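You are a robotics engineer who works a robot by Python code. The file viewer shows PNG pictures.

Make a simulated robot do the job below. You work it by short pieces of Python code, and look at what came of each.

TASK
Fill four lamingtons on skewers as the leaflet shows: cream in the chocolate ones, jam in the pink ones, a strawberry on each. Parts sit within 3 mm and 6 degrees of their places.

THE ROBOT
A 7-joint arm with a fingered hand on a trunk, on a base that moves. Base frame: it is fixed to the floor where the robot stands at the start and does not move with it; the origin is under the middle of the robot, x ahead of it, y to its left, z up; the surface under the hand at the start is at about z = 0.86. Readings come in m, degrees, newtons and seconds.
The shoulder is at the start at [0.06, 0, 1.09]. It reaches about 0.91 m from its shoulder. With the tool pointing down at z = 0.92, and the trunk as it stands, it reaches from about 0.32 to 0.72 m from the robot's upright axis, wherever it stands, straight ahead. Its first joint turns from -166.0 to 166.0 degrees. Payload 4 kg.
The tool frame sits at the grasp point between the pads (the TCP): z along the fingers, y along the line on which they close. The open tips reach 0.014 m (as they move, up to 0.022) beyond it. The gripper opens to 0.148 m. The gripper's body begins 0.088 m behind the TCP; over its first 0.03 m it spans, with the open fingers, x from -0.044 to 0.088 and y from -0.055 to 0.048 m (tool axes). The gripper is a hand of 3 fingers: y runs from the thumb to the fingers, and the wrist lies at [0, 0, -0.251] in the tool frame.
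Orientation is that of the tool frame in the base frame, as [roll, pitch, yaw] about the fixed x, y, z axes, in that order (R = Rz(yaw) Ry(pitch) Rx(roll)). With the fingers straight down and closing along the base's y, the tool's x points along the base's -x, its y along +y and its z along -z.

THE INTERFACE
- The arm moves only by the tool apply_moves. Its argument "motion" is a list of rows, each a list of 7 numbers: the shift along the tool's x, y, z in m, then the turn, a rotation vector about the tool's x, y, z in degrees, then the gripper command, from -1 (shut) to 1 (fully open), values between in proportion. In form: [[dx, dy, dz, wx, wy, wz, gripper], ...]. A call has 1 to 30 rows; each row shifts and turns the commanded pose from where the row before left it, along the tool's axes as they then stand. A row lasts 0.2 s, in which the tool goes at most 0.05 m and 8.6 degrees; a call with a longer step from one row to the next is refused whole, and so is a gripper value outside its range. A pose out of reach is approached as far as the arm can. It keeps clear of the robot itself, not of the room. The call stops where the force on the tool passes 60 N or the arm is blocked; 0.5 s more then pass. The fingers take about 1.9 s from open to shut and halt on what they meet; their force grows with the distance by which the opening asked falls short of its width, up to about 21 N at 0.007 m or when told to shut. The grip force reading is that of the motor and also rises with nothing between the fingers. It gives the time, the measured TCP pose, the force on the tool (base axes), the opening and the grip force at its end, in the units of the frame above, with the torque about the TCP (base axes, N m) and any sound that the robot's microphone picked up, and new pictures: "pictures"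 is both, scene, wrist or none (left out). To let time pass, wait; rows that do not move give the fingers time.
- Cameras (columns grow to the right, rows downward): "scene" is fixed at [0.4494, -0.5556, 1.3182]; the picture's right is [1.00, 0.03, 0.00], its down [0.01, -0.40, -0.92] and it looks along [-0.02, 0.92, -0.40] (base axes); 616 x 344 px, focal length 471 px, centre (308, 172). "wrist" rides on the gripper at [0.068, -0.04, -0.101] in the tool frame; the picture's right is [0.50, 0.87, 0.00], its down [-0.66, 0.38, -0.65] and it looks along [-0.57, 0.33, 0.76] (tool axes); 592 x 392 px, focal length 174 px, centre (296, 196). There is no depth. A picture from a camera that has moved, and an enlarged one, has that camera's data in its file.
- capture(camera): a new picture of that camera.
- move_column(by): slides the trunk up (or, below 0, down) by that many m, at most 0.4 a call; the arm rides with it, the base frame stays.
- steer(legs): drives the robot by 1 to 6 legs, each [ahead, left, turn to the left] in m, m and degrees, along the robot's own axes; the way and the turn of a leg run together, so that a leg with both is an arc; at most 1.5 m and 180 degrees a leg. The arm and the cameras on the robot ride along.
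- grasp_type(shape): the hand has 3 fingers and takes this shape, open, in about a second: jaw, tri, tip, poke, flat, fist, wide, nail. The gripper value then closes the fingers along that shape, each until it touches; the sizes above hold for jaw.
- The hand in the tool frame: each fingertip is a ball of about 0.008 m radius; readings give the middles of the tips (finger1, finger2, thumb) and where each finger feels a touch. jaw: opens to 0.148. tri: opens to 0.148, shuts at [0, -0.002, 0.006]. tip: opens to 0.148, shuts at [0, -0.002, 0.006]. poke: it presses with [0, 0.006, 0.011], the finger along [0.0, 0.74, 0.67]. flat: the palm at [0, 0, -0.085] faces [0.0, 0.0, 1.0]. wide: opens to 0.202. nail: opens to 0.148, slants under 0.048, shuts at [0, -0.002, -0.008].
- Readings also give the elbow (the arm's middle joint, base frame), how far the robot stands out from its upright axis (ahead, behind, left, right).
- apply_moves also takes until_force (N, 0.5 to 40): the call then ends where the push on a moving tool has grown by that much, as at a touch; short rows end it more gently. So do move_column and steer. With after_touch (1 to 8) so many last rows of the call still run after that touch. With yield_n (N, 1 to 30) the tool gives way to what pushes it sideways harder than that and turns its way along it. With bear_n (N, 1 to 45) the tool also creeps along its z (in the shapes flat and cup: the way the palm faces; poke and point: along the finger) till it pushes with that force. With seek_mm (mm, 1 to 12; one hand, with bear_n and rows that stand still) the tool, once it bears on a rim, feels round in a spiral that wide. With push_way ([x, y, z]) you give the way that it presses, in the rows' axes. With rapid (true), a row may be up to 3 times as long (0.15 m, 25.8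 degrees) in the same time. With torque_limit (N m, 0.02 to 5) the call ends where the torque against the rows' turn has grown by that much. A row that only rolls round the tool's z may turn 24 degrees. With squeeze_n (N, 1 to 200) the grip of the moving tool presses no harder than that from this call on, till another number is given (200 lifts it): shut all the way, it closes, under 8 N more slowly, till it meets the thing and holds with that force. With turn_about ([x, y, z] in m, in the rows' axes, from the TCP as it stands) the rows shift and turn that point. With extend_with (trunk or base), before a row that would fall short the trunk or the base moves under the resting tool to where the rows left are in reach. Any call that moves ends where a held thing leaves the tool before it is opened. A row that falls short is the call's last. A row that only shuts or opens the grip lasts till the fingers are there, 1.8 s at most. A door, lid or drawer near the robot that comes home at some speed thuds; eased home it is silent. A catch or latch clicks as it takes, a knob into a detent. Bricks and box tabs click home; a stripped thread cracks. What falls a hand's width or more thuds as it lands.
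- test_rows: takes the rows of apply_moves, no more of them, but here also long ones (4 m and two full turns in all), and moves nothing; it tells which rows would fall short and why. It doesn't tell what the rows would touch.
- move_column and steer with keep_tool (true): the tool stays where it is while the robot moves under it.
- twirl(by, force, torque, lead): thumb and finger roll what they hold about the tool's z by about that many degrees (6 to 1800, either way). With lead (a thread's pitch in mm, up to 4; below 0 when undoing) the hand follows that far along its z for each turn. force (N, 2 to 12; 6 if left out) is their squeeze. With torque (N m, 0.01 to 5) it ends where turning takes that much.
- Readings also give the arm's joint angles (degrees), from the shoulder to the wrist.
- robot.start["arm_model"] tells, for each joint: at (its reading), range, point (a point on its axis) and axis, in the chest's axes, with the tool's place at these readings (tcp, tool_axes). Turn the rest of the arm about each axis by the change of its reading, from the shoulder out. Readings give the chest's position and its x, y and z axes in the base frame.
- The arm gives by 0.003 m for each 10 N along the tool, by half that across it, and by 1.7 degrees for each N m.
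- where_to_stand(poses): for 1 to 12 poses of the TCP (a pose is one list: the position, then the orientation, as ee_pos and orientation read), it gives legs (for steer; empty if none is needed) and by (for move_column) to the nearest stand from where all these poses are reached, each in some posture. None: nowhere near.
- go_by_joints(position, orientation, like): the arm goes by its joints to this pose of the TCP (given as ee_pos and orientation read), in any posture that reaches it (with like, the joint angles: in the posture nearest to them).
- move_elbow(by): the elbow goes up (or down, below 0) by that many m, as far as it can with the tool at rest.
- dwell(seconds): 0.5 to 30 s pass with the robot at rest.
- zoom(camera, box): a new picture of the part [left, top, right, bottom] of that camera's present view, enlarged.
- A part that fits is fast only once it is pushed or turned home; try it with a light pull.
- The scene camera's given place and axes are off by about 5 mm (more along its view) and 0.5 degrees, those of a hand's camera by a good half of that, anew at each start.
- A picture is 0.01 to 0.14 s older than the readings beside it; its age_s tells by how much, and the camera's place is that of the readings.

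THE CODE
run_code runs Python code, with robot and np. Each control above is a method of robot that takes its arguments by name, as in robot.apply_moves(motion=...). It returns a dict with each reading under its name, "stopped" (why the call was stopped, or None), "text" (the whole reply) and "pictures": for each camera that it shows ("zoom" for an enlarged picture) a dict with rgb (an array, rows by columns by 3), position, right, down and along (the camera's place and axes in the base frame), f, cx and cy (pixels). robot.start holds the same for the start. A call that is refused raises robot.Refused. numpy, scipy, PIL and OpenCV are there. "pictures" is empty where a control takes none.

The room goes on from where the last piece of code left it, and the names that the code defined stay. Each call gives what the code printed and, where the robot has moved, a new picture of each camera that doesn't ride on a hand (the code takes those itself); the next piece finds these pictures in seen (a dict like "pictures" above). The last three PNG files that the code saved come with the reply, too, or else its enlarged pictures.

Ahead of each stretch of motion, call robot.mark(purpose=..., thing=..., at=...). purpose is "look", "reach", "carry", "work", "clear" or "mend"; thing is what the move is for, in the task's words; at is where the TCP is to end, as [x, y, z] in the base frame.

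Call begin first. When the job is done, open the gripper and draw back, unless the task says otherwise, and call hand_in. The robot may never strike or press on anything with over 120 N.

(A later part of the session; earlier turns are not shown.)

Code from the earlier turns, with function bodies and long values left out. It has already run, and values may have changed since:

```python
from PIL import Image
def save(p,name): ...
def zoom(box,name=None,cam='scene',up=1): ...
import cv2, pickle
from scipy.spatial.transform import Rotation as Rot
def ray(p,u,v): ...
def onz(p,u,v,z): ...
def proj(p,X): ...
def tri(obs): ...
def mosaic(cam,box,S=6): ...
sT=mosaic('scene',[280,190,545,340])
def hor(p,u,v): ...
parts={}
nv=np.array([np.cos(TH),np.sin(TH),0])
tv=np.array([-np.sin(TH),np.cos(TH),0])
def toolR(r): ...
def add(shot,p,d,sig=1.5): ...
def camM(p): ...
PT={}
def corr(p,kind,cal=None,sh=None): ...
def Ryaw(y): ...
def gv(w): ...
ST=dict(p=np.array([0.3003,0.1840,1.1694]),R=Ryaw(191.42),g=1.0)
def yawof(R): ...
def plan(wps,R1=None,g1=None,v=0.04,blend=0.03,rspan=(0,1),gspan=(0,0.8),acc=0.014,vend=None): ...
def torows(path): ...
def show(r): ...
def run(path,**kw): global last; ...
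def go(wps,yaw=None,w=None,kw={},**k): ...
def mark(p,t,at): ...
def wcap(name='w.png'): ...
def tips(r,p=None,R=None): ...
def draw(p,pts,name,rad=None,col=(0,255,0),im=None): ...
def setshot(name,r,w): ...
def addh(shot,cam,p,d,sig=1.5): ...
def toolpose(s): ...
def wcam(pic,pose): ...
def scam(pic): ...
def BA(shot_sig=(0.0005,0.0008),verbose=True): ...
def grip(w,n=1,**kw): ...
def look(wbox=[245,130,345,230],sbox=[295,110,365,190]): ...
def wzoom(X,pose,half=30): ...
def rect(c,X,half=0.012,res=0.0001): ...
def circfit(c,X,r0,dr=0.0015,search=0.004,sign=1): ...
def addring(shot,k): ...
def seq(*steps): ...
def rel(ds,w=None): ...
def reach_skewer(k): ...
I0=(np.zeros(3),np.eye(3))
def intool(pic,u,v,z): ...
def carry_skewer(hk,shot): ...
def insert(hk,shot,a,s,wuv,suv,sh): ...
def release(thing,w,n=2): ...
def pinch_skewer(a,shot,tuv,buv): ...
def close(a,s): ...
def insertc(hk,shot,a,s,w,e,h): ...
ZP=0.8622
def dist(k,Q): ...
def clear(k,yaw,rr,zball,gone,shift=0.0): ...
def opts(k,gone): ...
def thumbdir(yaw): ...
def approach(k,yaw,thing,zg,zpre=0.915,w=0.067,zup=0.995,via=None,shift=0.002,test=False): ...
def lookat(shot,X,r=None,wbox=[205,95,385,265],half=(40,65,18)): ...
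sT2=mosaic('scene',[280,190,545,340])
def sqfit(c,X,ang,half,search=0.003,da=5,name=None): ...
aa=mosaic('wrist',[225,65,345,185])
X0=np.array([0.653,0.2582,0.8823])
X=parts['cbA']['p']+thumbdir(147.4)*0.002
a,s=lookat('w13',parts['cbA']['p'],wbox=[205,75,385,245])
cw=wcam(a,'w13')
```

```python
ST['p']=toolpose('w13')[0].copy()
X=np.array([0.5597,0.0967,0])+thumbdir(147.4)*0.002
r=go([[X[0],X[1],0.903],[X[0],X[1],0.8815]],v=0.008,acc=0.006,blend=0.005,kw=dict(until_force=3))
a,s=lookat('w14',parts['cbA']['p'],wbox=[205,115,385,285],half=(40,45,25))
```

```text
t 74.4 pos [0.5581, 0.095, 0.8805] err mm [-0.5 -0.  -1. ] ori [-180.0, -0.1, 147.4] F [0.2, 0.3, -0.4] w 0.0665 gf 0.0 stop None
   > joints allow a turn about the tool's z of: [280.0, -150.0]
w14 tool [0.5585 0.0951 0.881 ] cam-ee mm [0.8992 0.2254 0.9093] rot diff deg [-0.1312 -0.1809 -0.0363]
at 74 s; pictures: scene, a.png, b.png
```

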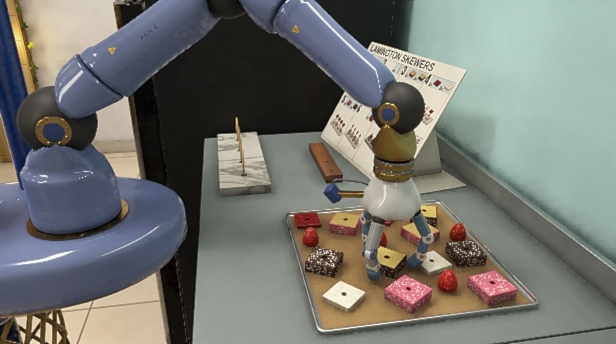

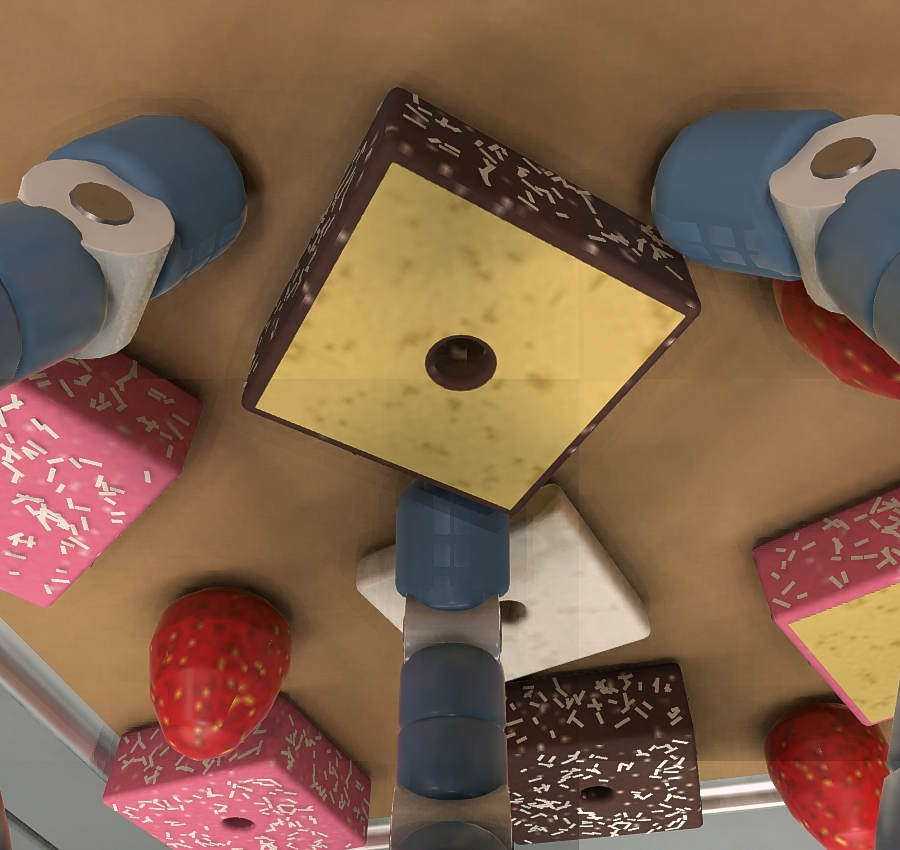

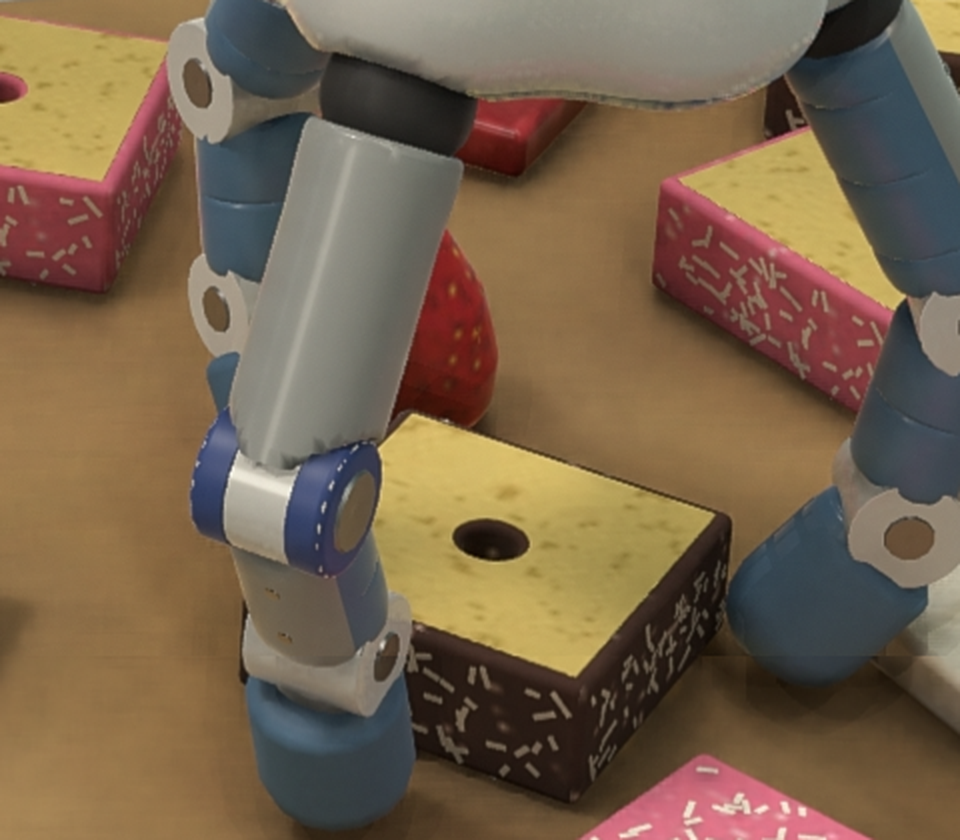

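```python
w14A=a
print(circfit(wcam(a,I0),np.array([0,0.002,0.881-0.8823]),0.005,0.0005))
r=grip(0.0,n=1,squeeze_n=6);print(r['fingertips'])
a,s=lookat('w15',parts['cbA']['p'],wbox=[205,115,385,285],half=(40,45,25))
print(circfit(wcam(a,I0),np.array([0,0.002,0.881-0.8823]),0.005,0.0005,search=0.008))
```

```text
(array([ 0.    ,  0.0014, -0.0013]), np.float64(0.005168723206011374), np.float32(57.074734))
t 75.9 pos [0.5581, 0.0951, 0.8805] err mm [-0.5  0.1 -1. ] ori [-180.0, -0.1, 147.4] F [0.4, 0.1, 0.0] w 0.0483 gf 6.1 stop None
   > mean force: [0.02, 0.08, 0.1]
   > touch: [[0.0241, 0.0178, 0.0062], [-0.0255, 0.0171, 0.006], [-0.0001, -0.02, 0.005]]
   > joints allow a turn about the tool's z of: [280.0, -150.0]
[[0.0319, 0.0179, 0.0062], [-0.0309, 0.017, 0.006], [0.0003, -0.0265, 0.0052]]
w15 tool [0.5586 0.0952 0.881 ] cam-ee mm [0.901  0.1351 0.9103] rot diff deg [-0.1174 -0.183  -0.0399]
(array([ 0.0007,  0.0047, -0.0013]), np.float64(0.005173469460477619), np.float32(56.197433))
at 76 s; pictures: scene, a.png, b.png
```

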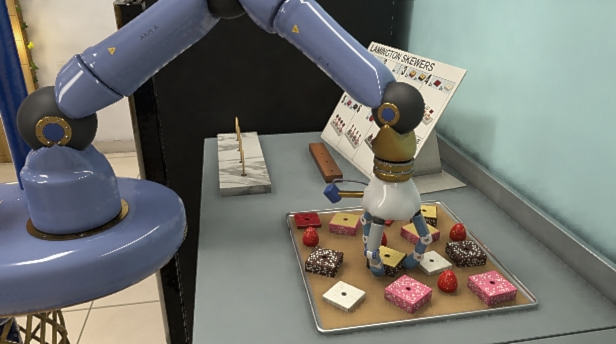

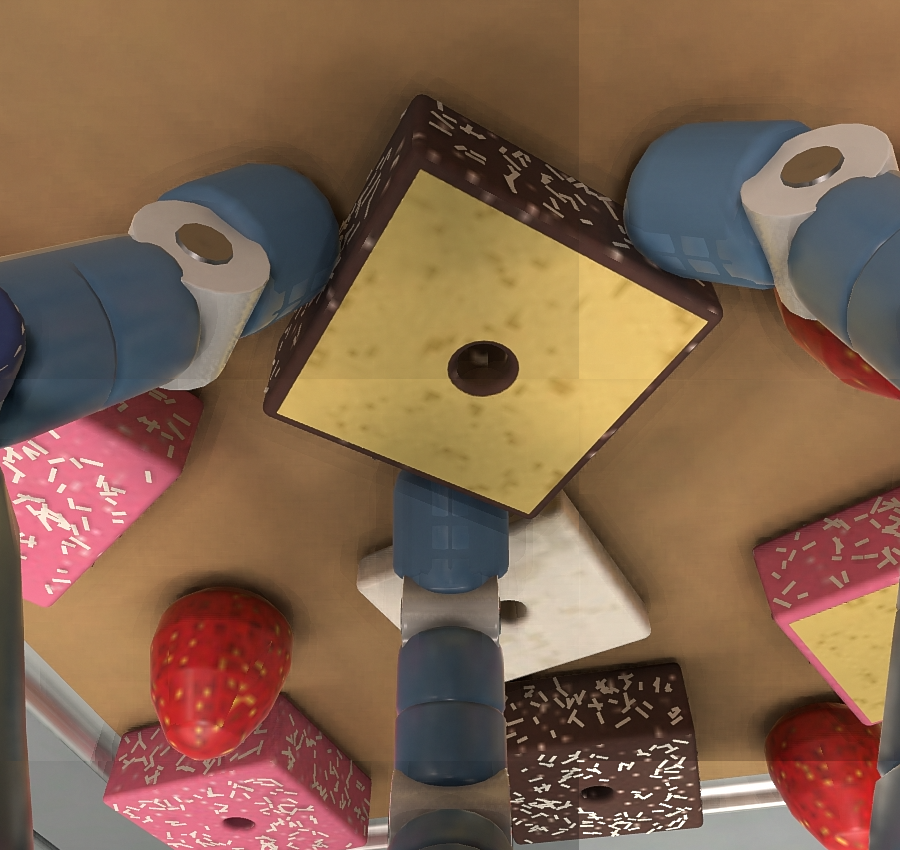

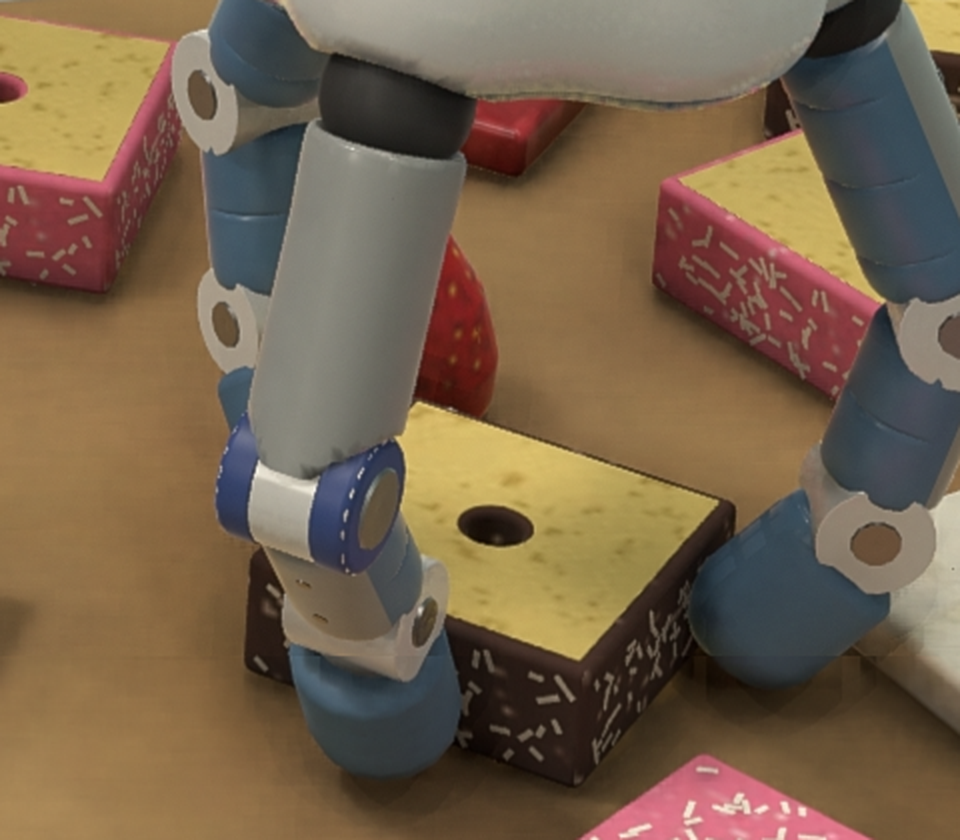

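```python
sk=mosaic('scene',[222,110,262,180]);Image.fromarray(sk['rgb']).resize((960,1680),Image.LANCZOS).crop((0,0,960,1100)).save('c.png')
def tipuv(pic,c,X,dv=0):
    """topmost point of the skewer tip near the projection of X in a scene picture"""
    u,v=proj(c,X);return u,v
cs=scam(sk)
for k in('h1','h2','h3','h4'): print(k,proj(cs,PT[k]+[0,0,0.0637])*4,proj(cs,PT[k])*4)
```

```text
h1 [358.6866 188.6721] [392.705  726.8933]
h2 [397.9849 407.499 ] [433.2031 973.1084]
h3 [440.838  652.3821] [ 477.3277 1248.2443]
h4 [491.67   934.0402] [ 529.4121 1563.3343]
at 76 s; pictures: c.png
```

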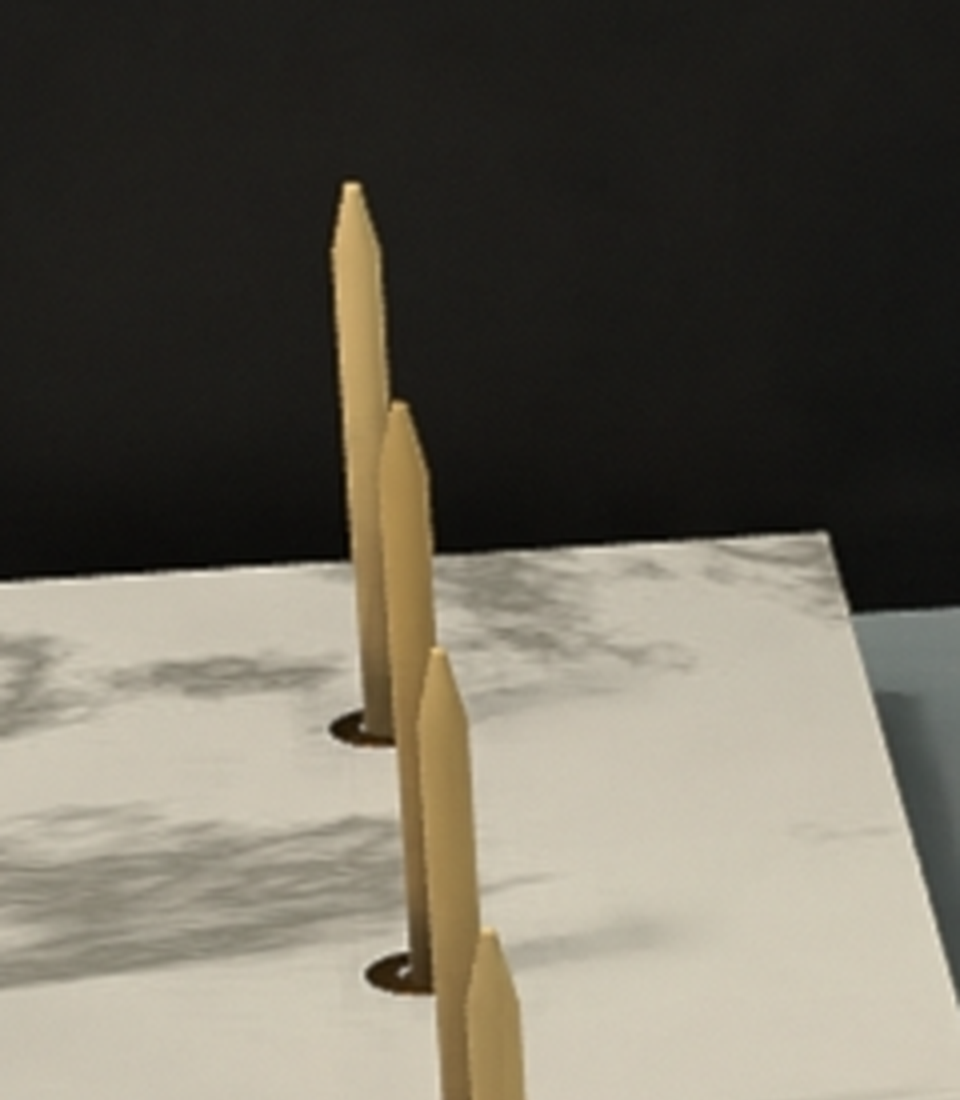

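```python
YS=192.14; ZS=0.8813; ZTIP=0.9452
HAND={}
def carry(hk,thing,hole,zb,level,zup=0.99,gap=0.008,via=None,yaw=None):
    """hole: the part's hole in the tool's xy; zb: its underside along the tool's z; level: height it will rest on"""
    yaw=YS if yaw is None else yaw
    R=Ryaw(yaw);X=PT[hk]-R@np.r_[hole,0];p=ST['p'].copy();HAND.update(hole=np.array(hole),zb=zb,level=level,hk=hk,thing=thing)
    zh=ZTIP+gap+zb;zc=max(zh+0.014,zup)
    mark('carry',thing,[X[0],X[1],level+zb])
    def main():
        wps=[[p[0],p[1],0.945]]+([via] if via is not None else [])+[[X[0],X[1],zc],[X[0],X[1],zh]]
        mid=np.array([X[0],X[1],zc]);d=np.array([p[0],p[1],zc])-mid
        if via is None: wps.insert(1,mid+d*0.62)
        L=np.linalg.norm(np.diff(np.array([ST['p']]+wps),axis=0),axis=1);f0=L[0]*0.75/L.sum()
        return plan(wps,R,blend=[0.025,0.1,0.012],rspan=(f0,0.9))
    path=seq(lambda:rel([[0,0,0.003],[0,0,0.010]]),main)
    t=robot.test_rows(motion=torows(path[:30]))['text'];assert 'every row is in reach' in t,t
    r=run(path);assert not r['stopped'];return r
ST['p']=toolpose('w15')[0].copy()
r=carry('h1','chocolate bottom',(0.0007,0.0047),0.0188,ZS)
a,s=lookat('w16',PT['h1'],wbox=[205,115,385,285],half=(35,65,15));w16A=a
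print(circfit(wcam(a,I0),np.array([0,0.004,-0.0013]),0.005,0.0005),sqfit(wcam(a,I0),np.array([0,0.004,-0.0013]),0,0.0225));w=wcap()
```

```text
t 80.9 pos [0.2304, 0.6534, 0.9716] err mm [ 0.3  0.6 -0.4] ori [-179.7, 0.0, -168.0] F [-0.1, -1.6, 0.7] w 0.0478 gf 6.0 stop None
   > touch: [[0.0258, 0.0168, 0.0055], [-0.0247, 0.0172, 0.0062], [0.0003, -0.0192, 0.0048]]
   > joints allow a turn about the tool's z of: [240.0, -170.0]
w16 tool [0.2303 0.6539 0.9717] cam-ee mm [-0.145   0.9751  0.1335] rot diff deg [ 0.0134 -0.0638  0.0044]
(array([ 0.0005,  0.0054, -0.0013]), np.float64(0.005186305514759743), np.float32(55.32329)) (array([ 0.0003,  0.0052, -0.0013]), np.float64(-1.0), np.float32(30.421816))
at 81 s; pictures: scene, a.png, b.png, w.png
```

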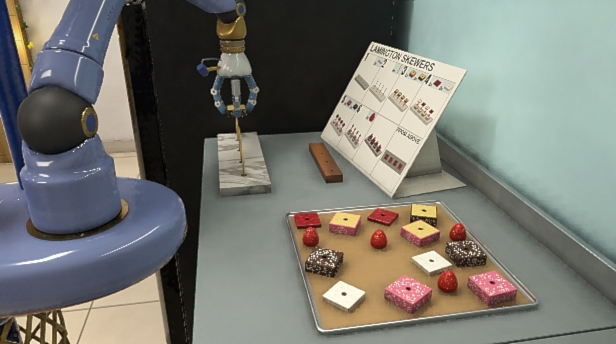

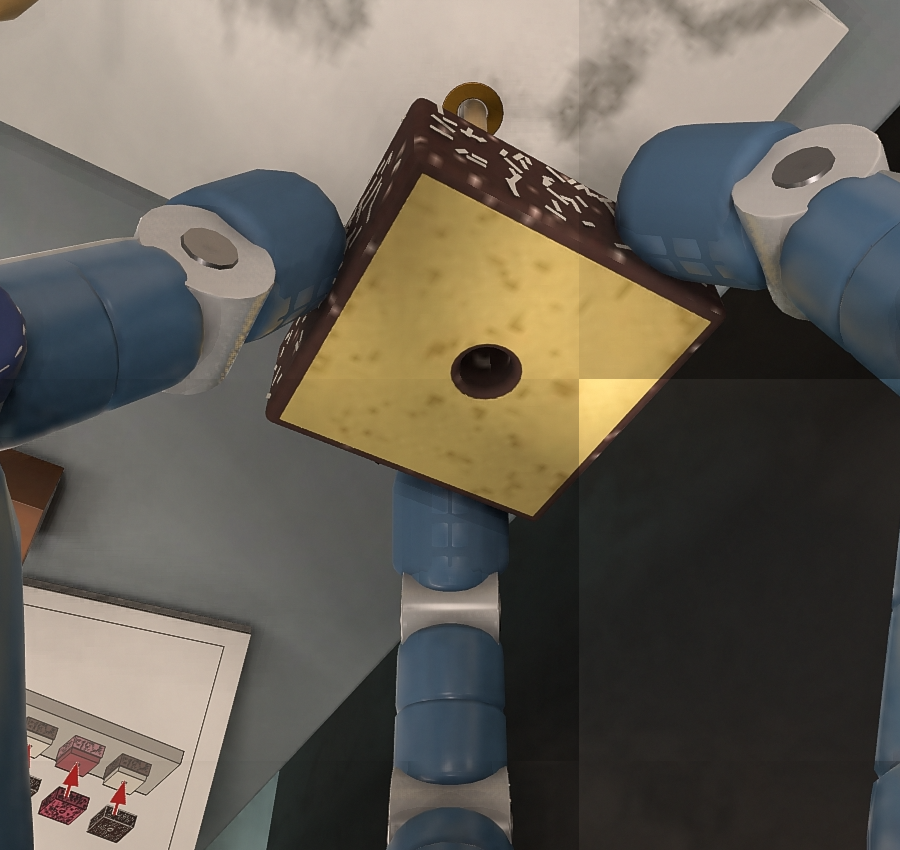

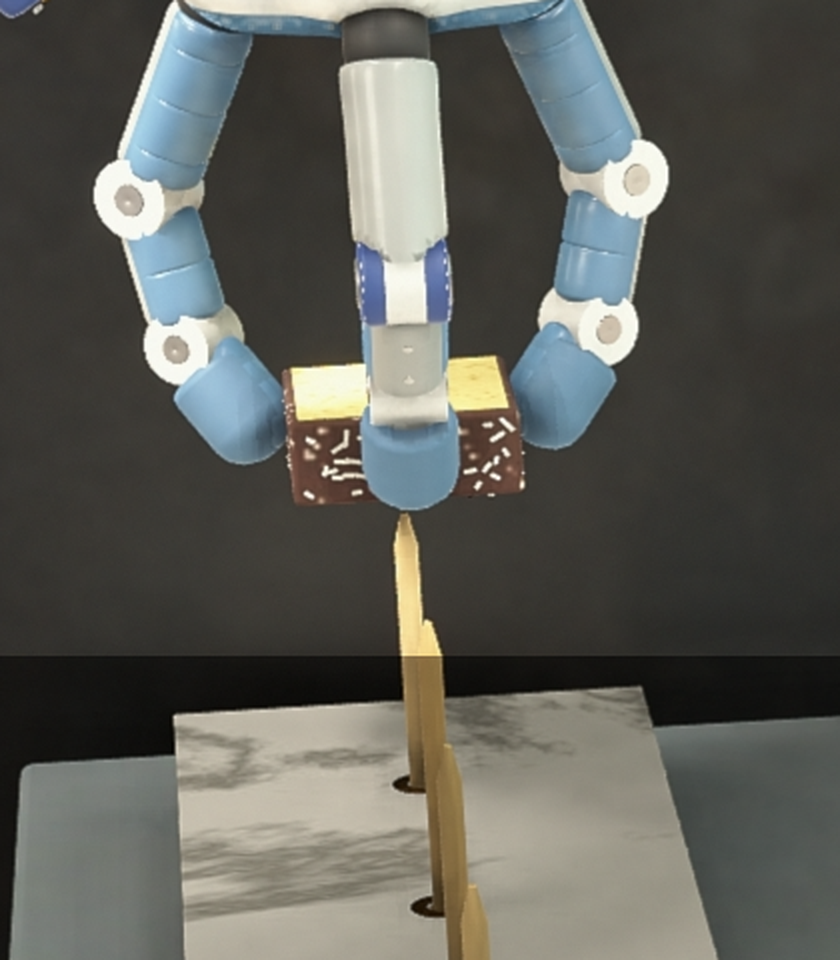

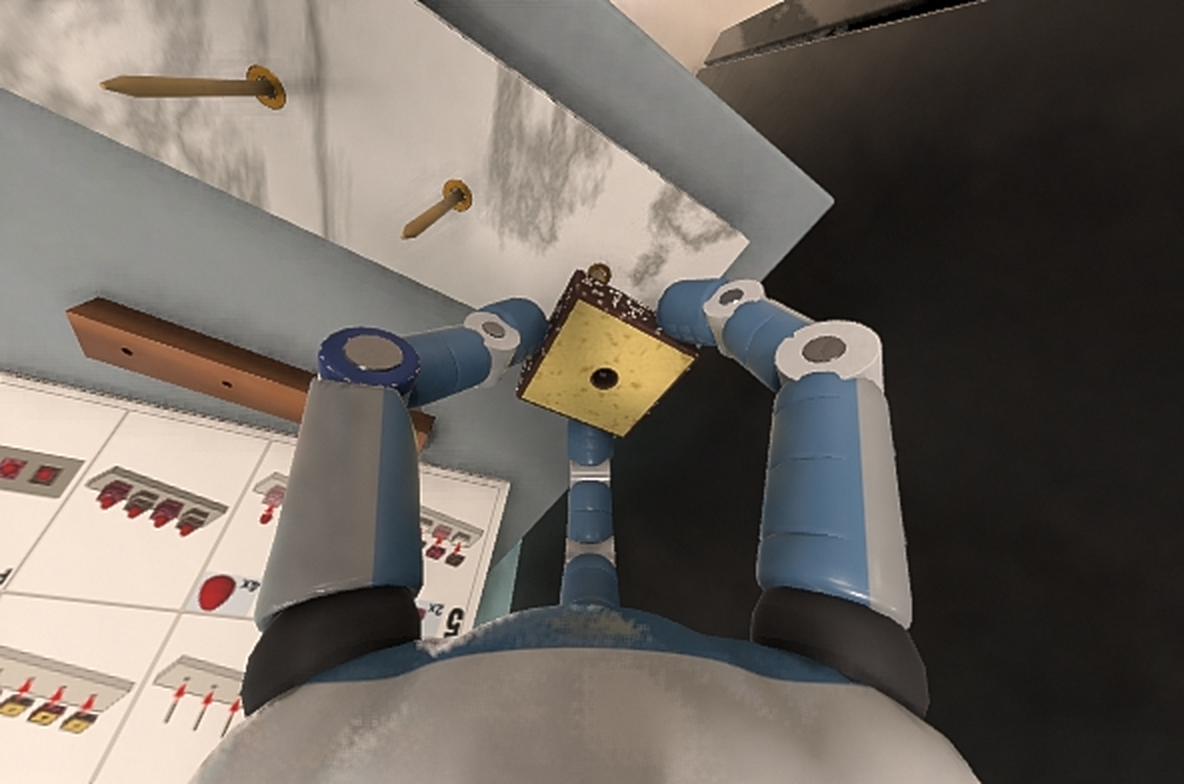

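```python
def ringoff(shot,ks):
    out=[]
    for k in ks:
        z=wzoom(PT[k],shot);X,rr,sc=circfit(wcam(z,shot),PT[k],0.007,0.0002,search=0.003);print('  ring',k,1000*(X-PT[k]),round(float(sc)))
        if sc>25: out.append(X-PT[k])
    return np.mean(out,0) if out else np.zeros(3)
def lower(shot,hole,dang=0.0,off=np.zeros(3),tipoff=np.zeros(3),extra=0.003,F=2.5):
    p,R=toolpose(shot);ST['p']=p.copy()
    Rn=Rot.from_euler('z',dang,degrees=True).as_matrix()@ST['R'];Ra=Rot.from_euler('z',dang,degrees=True).as_matrix()@R
    X=PT[HAND['hk']]+off-Ra@np.r_[hole,0];zf=HAND['level']+HAND['zb'];print('shift mm',1000*(X-p)[:2],'final z',zf)
    assert np.linalg.norm((X-p)[:2])<0.007
    zs=[p[2]-0.002,p[2]-0.005];z=zs[-1]
    while z>zf-extra:
        z-=0.005 if z>zf+0.0085 else 0.002;zs.append(z)
    zt=ZTIP+HAND['zb']
    r=run([(np.r_[(X+tipoff*np.clip((z-zt+0.02)/0.015,0,1))[:2],z],Rn,ST['g']) for z in zs],until_force=F)
    print('underside above its level, mm:',1000*(r['ee_pos'][2]-zf));return r
off=ringoff('w16',['h1','h2','h3'])
r=lower('w16',(0.0005,0.0054),dang=-0.8,off=off,tipoff=np.array([-0.0006,0,0]))
a,s=lookat('w17',PT['h1'],wbox=[205,115,385,285],half=(35,45,15))
```

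```text
ring h1 [-0.0301 -0.2322  0.    ] 38
  ring h2 [ 0.0058 -0.1849  0.    ] 53
  ring h3 [ 0.0941 -0.2158  0.    ] 54
shift mm [-0.3083 -2.0423] final z 0.9001
t 85.0 pos [0.2306, 0.6513, 0.8984] err mm [ 0.6 -0.5  1.7] ori [179.7, 0.1, -168.4] F [0.6, -0.7, 1.6] w 0.0467 gf 6.2 stop None
   > touch: [[0.0242, 0.0171, 0.0051], [-0.0249, 0.0171, 0.0061], [0.0005, -0.0204, 0.0051]]
   > joints allow a turn about the tool's z of: [240.0, -170.0]
underside above its level, mm: -1.7000000000000348
w17 tool [0.2299 0.6515 0.8984] cam-ee mm [-1.4571  0.3867  0.033 ] rot diff deg [ 0.1632 -0.0571 -0.1479]
at 85 s; pictures: scene, a.png, b.png
```

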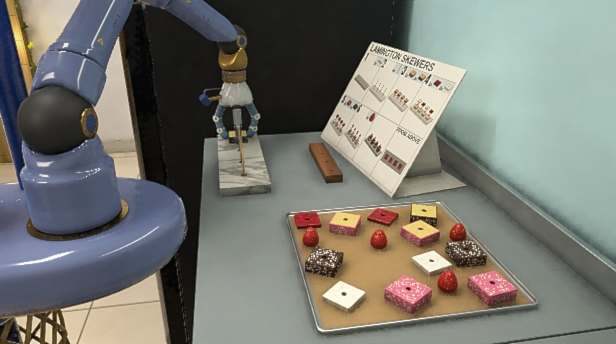

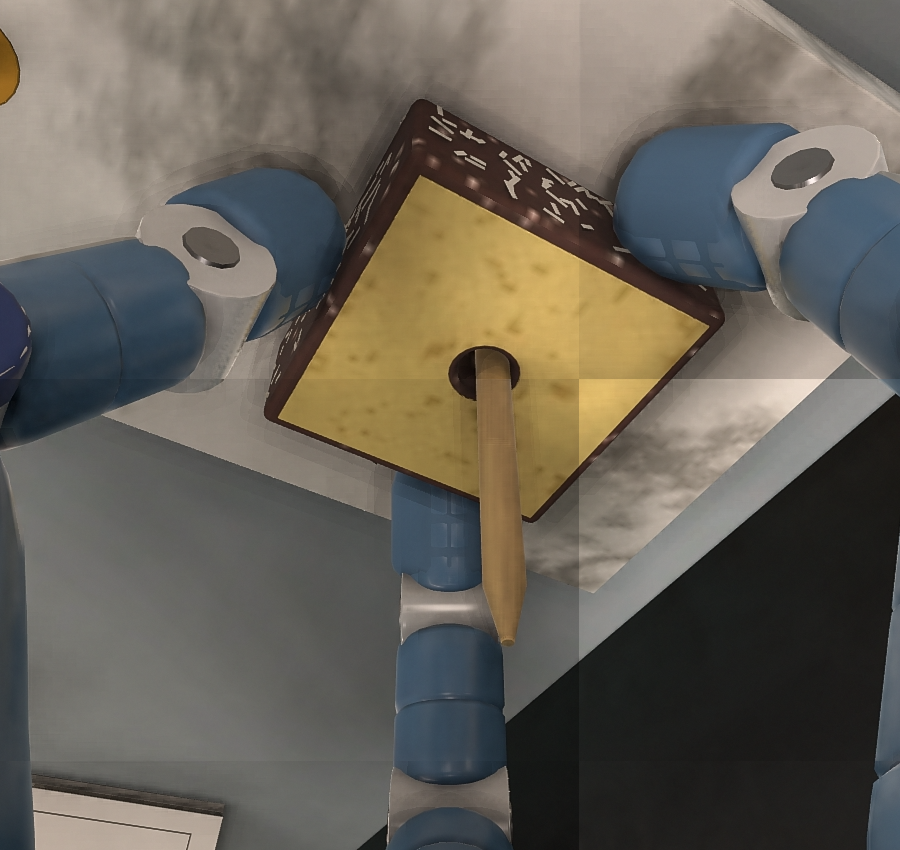

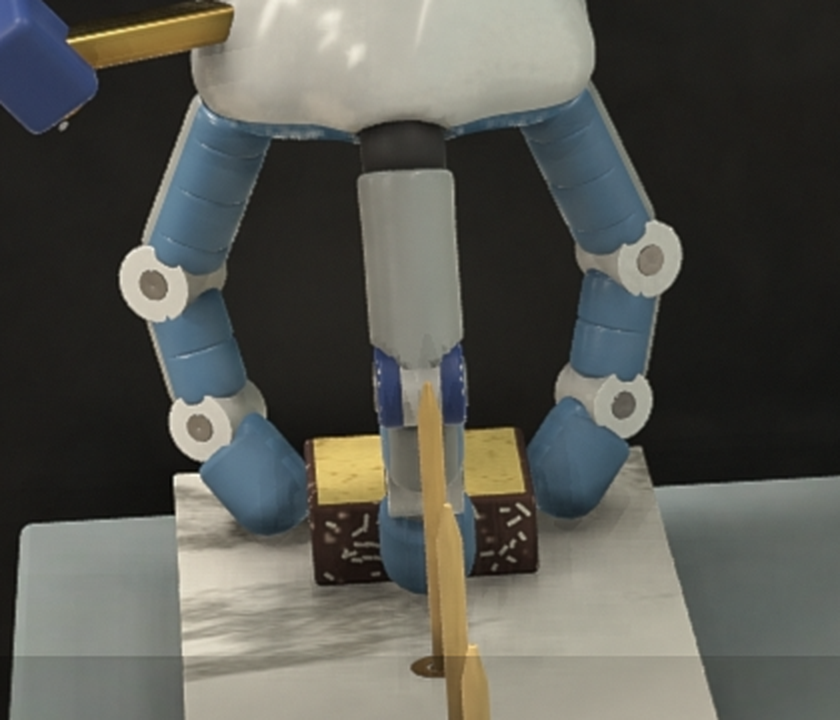

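```python
def placed(shot,a,z,half,hole=True):
    c=wcam(a,shot);X0=np.r_[PT[HAND['hk']][:2],z];X,ang,sc=sqfit(c,X0,12.14,half,search=0.003)
    print('placed: off mm',1000*(X-X0)[:2],'angle off',round(ang-12.14,1),'score',round(float(sc)))
placed('w17',a,ZS+0.02,0.0225)
mark('clear','chocolate bottom',ST['p']+[0,0,0.09])
r=run(rel([[0,0,0.0015],[0,0,0.0015]],w=0.066));assert 'touch' not in r or not any(t is not None for t in r['touch'])
VIA=nv*0.43+tv*0.33+[0,0,0.99]
r=approach('pbA',162.1,'pink bottom',0.8815,zpre=0.917,zup=0.99,via=VIA,shift=0.003)
def survey(k,shot):
    a,s=lookat(shot,parts[k]['p'],wbox=[205,75,385,245]);cw=wcam(a,shot);o=parts[k]
    hf={'cb':0.0225,'pb':0.0225,'ct':0.0245,'pt':0.0245,'cr':0.0225,'ja':0.0225}[k[:2]]
    Xh,rr,sc=circfit(cw,o['p'],0.0048,0.0008);X,ang,s2=sqfit(cw,Xh,o['ang'],hf,search=0.0009,name='c.png')
    print('hole',Xh,'d mm',1000*(Xh-o['p'])[:2],'r',round(rr,4),'sc',round(float(sc)),'| square',1000*(X-Xh)[:2],'ang',round(ang,1),'was',round(o['ang'],1),'sc',round(float(s2)))
    return Xh,ang
Xh,ang=survey('pbA','w18')
```

```text
placed: off mm [-0.6 -1.5] angle off -1.5 score 34
t 85.8 pos [0.2287, 0.6501, 0.8989] err mm [-1.3 -1.7  0.7] ori [179.7, 0.1, -168.4] F [1.0, -0.4, -0.4] w 0.0521 gf 0.1 stop None
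   > joints allow a turn about the tool's z of: [240.0, -170.0]
19 every row is in reach
fingertips at the last pose, as now bent (base frame): [[0.469, 0.248, 0.912], [0.539, 0.226, 0.912], [0.487, 0.182, 0.912]]
t 90.2 pos [0.4983, 0.2156, 0.9175] err mm [-0.3 -1.9  0.5] ori [-179.7, -0.1, 162.3] F [-0.4, 0.7, 0.0] w 0.0666 gf 0.1 stop None
   > joints allow a turn about the tool's z of: [290.0, -150.0]
[[0.0359, 0.02, 0.0057], [-0.0355, 0.0205, 0.0063], [-0.0003, -0.0406, 0.006]] [-26.8, 36.9, -40.0, 102.1, 29.1, 51.9, -87.0]
w18 tool [0.4984 0.216  0.9173] cam-ee mm [ 0.24    0.806  -0.3382] rot diff deg [ 0.0615 -0.1158 -0.0024]
hole [0.4984 0.22   0.8823] d mm [-1.1705 -0.3543] r 0.0039 sc 43 | square [0.6 0. ] ang -17.4 was -17.9 sc 35
at 90 s; pictures: scene, a.png, b.png, c.png
```

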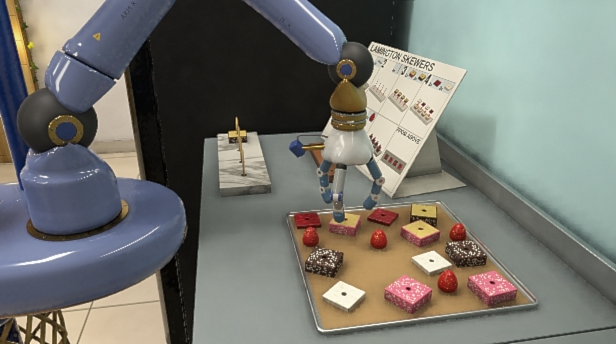

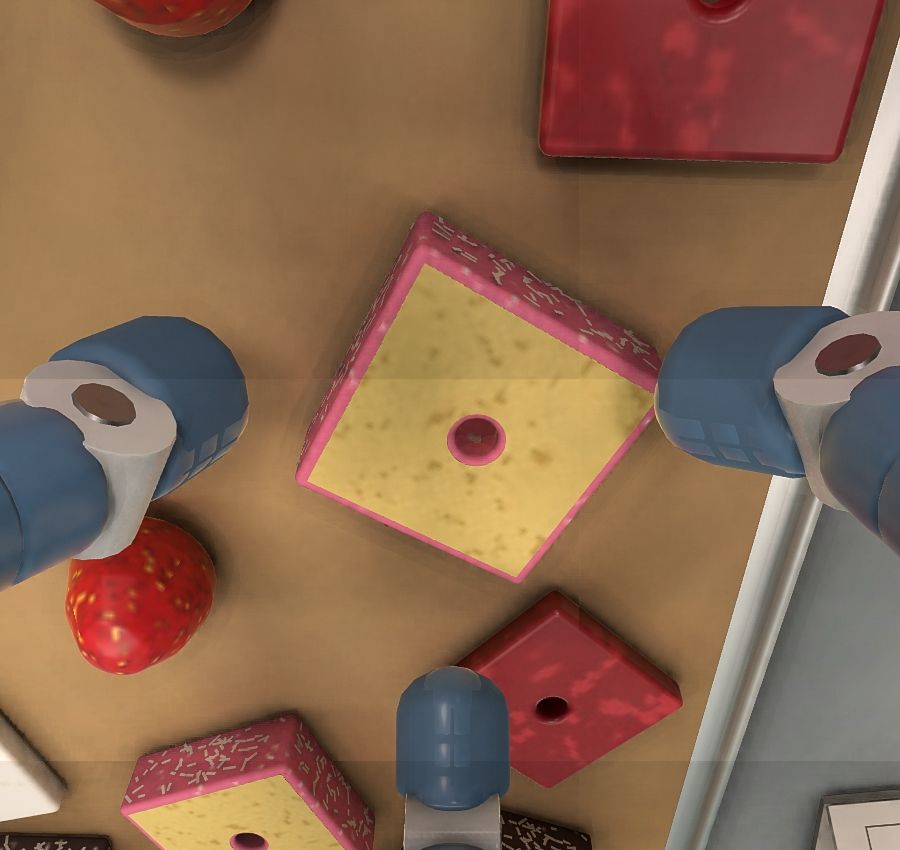

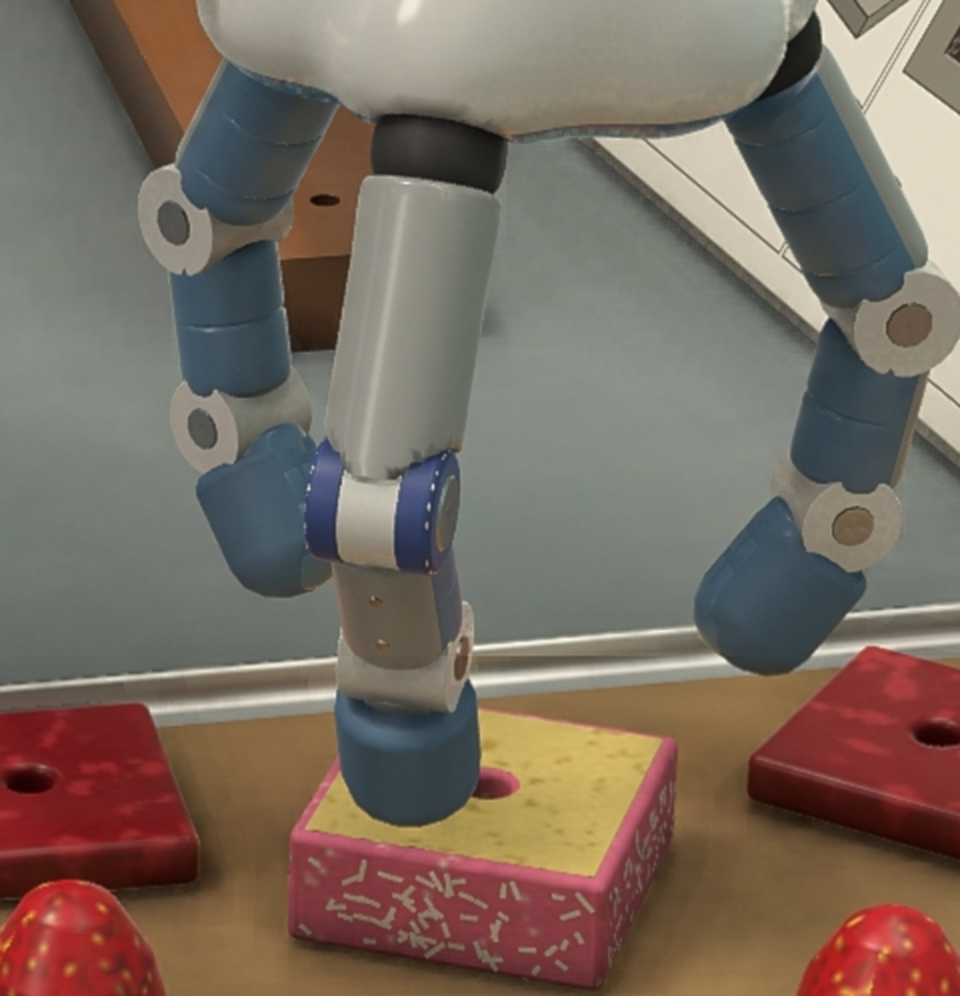

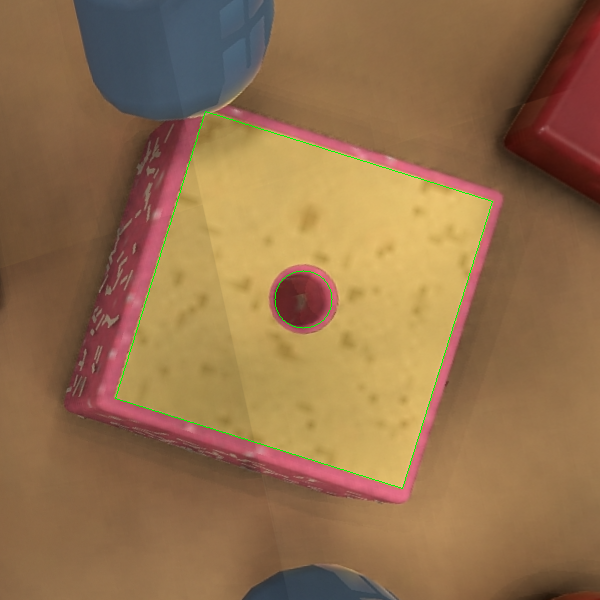

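```python
def survey(k,shot):
    a,s=lookat(shot,parts[k]['p'],wbox=[205,75,385,245]);cw=wcam(a,shot);o=parts[k]
    hf={'cb':0.0225,'pb':0.0225,'ct':0.0245,'pt':0.0245,'cr':0.0225,'ja':0.0225}[k[:2]]
    Xh,rr,sc=circfit(cw,o['p'],0.0046,0.0008);X,ang,s2=sqfit(cw,Xh,o['ang'],hf,search=0.0012,name='c.png')
    print('hole',Xh,'d mm',1000*(Xh-o['p'])[:2],'r',round(rr,4),'sc',round(float(sc)),'| square',1000*(X-Xh)[:2],'ang',round(ang,1),'was',round(o['ang'],1),'sc',round(float(s2)))
    return (X if k[1]=='b' else Xh),ang
def inhand(a,ztop,half,name='c.png',usehole=False):
    c=wcam(a,I0);X0=np.array([0,0.004,ztop]);Xh,rr,sc=circfit(c,X0,0.0046,0.0008,search=0.006);X,ang,s2=sqfit(c,Xh,0,half,search=0.0012,name=name)
    print('in hand: hole',1000*Xh[:2],'r',round(rr,4),'sc',round(float(sc)),'square',1000*X[:2],'ang',ang,'sc',round(float(s2)));return (Xh if usehole else X)[:2],ang
def take(k,shot,X,yaw,zg,shift=0.003,sq=6,half=0.0225,usehole=False):
    ST['p']=toolpose(shot)[0].copy();X=X+thumbdir(yaw)*shift
    r=go([[X[0],X[1],zg+0.022],[X[0],X[1],zg]],yaw=yaw,rspan=(0,0.3),v=0.008,acc=0.006,blend=0.005,kw=dict(until_force=3));assert not r['stopped']
    r=grip(0.0,n=1,squeeze_n=sq);assert 'touch' in r and len(r['touch'])==3 and all(t is not None for t in r['touch'])
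    a=mosaic('wrist',[240,115,365,235],S=5);setshot(shot+'g',r,a);p=toolpose(shot+'g')[0];ST['p']=(ST['p']+p)/2;z=ST['p'][2]
    hole,ang=inhand(a,z-parts[k]['p'][2],half,usehole=usehole);return hole,z-ZP
def hover(shot,ks,h,half=0.0225,usehole=False):
    a,s=lookat(shot,PT[HAND['hk']],wbox=[205,115,385,285],half=(35,65,15))
    hole,ang=inhand(a,HAND['zb']-h,half,usehole=usehole);off=ringoff(shot,ks);return hole,ang,off
hole,zb=take('pbA','w18',Xh+[0.0006,0,0],162.6,0.8815)
r=carry('h2','pink bottom',hole,zb,ZS)
hole,ang,off=hover('w19',['h2','h3','h4'],0.02)
```

```text
t 92.3 pos [0.4966, 0.219, 0.8829] err mm [-1.5  1.9  1.4] ori [-179.7, -0.1, 162.3] F [0.4, 0.4, 0.0] w 0.0666 gf 0.0 stop None
   > joints allow a turn about the tool's z of: [290.0, -160.0]
t 93.8 pos [0.4966, 0.2191, 0.883] err mm [-1.5  2.   1.5] ori [-179.7, -0.1, 162.3] F [-0.5, -0.5, 0.2] w 0.0481 gf 6.0 stop None
   > mean force: [0.1, 0.02, 0.13]
   > touch: [[0.026, 0.0179, 0.0061], [-0.0243, 0.016, 0.0057], [0.0003, -0.022, 0.0058]]
   > joints allow a turn about the tool's z of: [290.0, -160.0]
w18g tool [0.4972 0.2191 0.8826] cam-ee mm [ 1.1934  0.0746 -0.7264] rot diff deg [ 0.0381 -0.287  -0.0183]
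in hand: hole [1.5443 2.611 ] r 0.004 sc 33 square [0.9443 2.911 ] ang 0.0 sc 29
t 97.8 pos [0.2469, 0.5765, 0.9709] err mm [ 0.   0.2 -2.2] ori [-179.9, 0.0, -167.7] F [-0.4, -0.3, 0.0] w 0.0488 gf 6.1 stop None
   > touch: [[0.026, 0.0191, 0.0048], [-0.0237, 0.0168, 0.0068], [0.0002, -0.0208, 0.0051]]
   > joints allow a turn about the tool's z of: [260.0, -180.0]
w19 tool [0.2469 0.5769 0.971 ] cam-ee mm [0.0531 0.7579 0.114 ] rot diff deg [ 0.0521 -0.1148 -0.0031]
in hand: hole [0.6677 3.9835] r 0.004 sc 41 square [0.0677 4.2835] ang 0.5 sc 25
  ring h2 [ 0.4119 -0.1821  0.    ] 33
  ring h3 [ 0.4478 -0.0897  0.    ] 53
  ring h4 [0.3716 0.0633 0.    ] 53
at 98 s; pictures: scene, a.png, b.png, c.png
```

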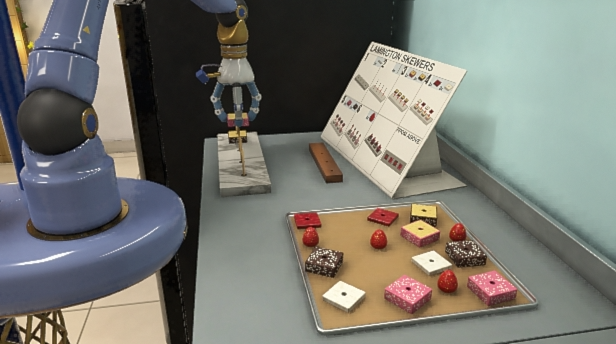

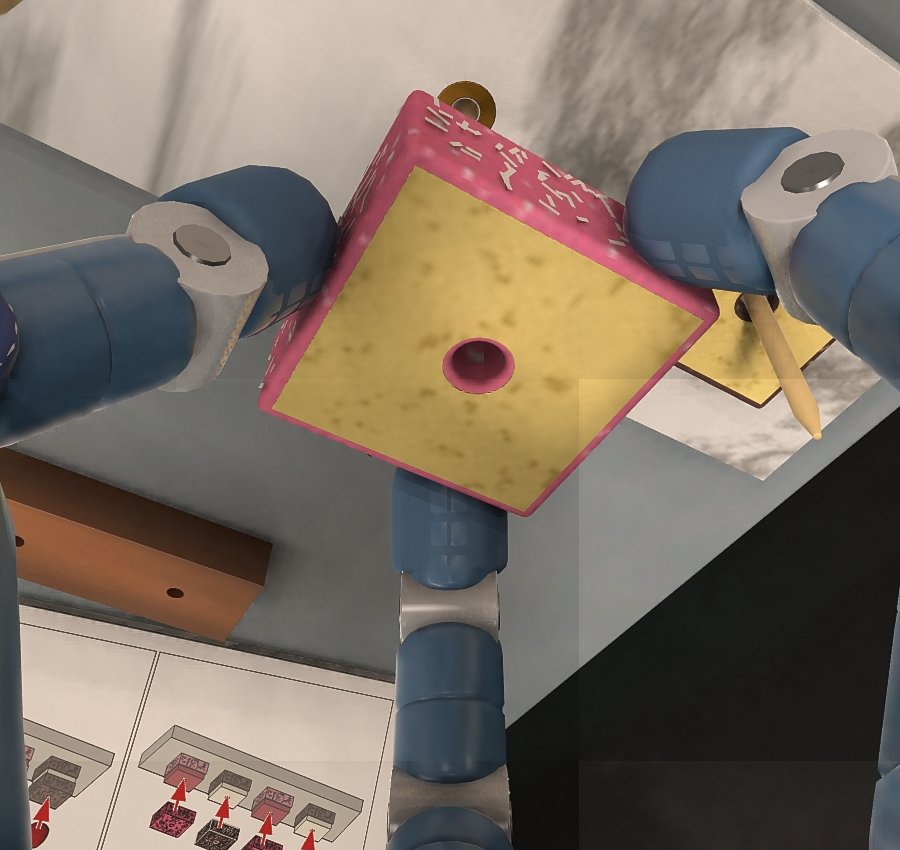

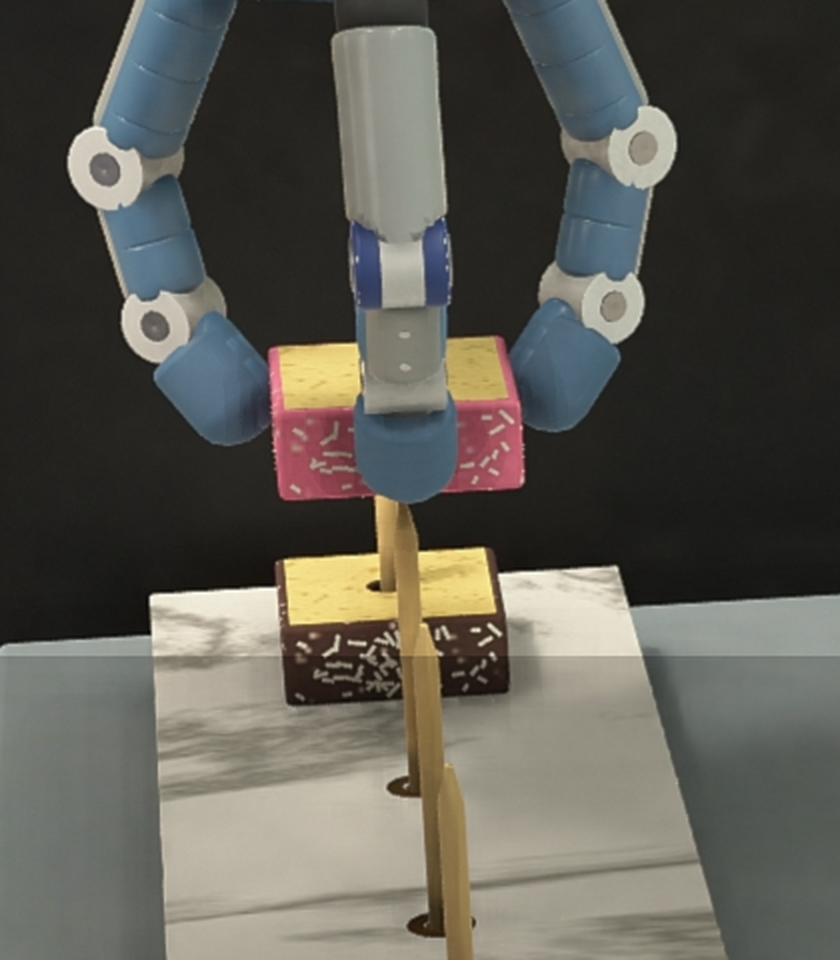

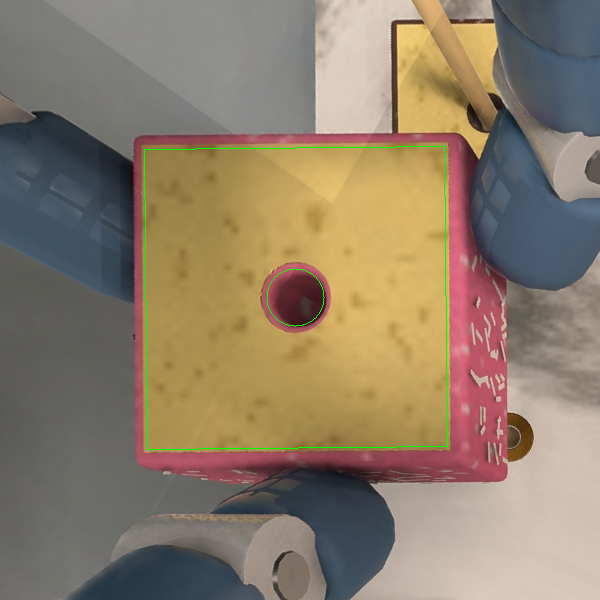

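```python
HAND['zb']=0.0195
r=lower('w19',hole+[0.0002,0],dang=0.0,off=off)
a,s=lookat('w20',PT['h2'],wbox=[205,115,385,285],half=(35,45,15));placed('w20',a,ZS+0.02,0.0227)
```

```text
shift mm [ 0.0069 -2.134 ] final z 0.9007999999999999
t 102.1 pos [0.2483, 0.5749, 0.8981] err mm [1.4 0.2 2.1] ori [-180.0, 0.0, -167.7] F [0.3, -0.5, 0.6] w 0.0493 gf 6.4 stop None
   > touch: [[0.0263, 0.019, 0.0053], [-0.0241, 0.0168, 0.006], [0.0005, -0.0202, 0.0054]]
   > joints allow a turn about the tool's z of: [260.0, -180.0]
underside above its level, mm: -2.6999999999999247
w20 tool [0.2475 0.5749 0.8982] cam-ee mm [-1.539  -0.0642  0.1542] rot diff deg [ 0.068  -0.0442 -0.0196]
placed: off mm [-0.6 -0.9] angle off -0.5 score 31
at 102 s; pictures: scene, a.png, b.png
```

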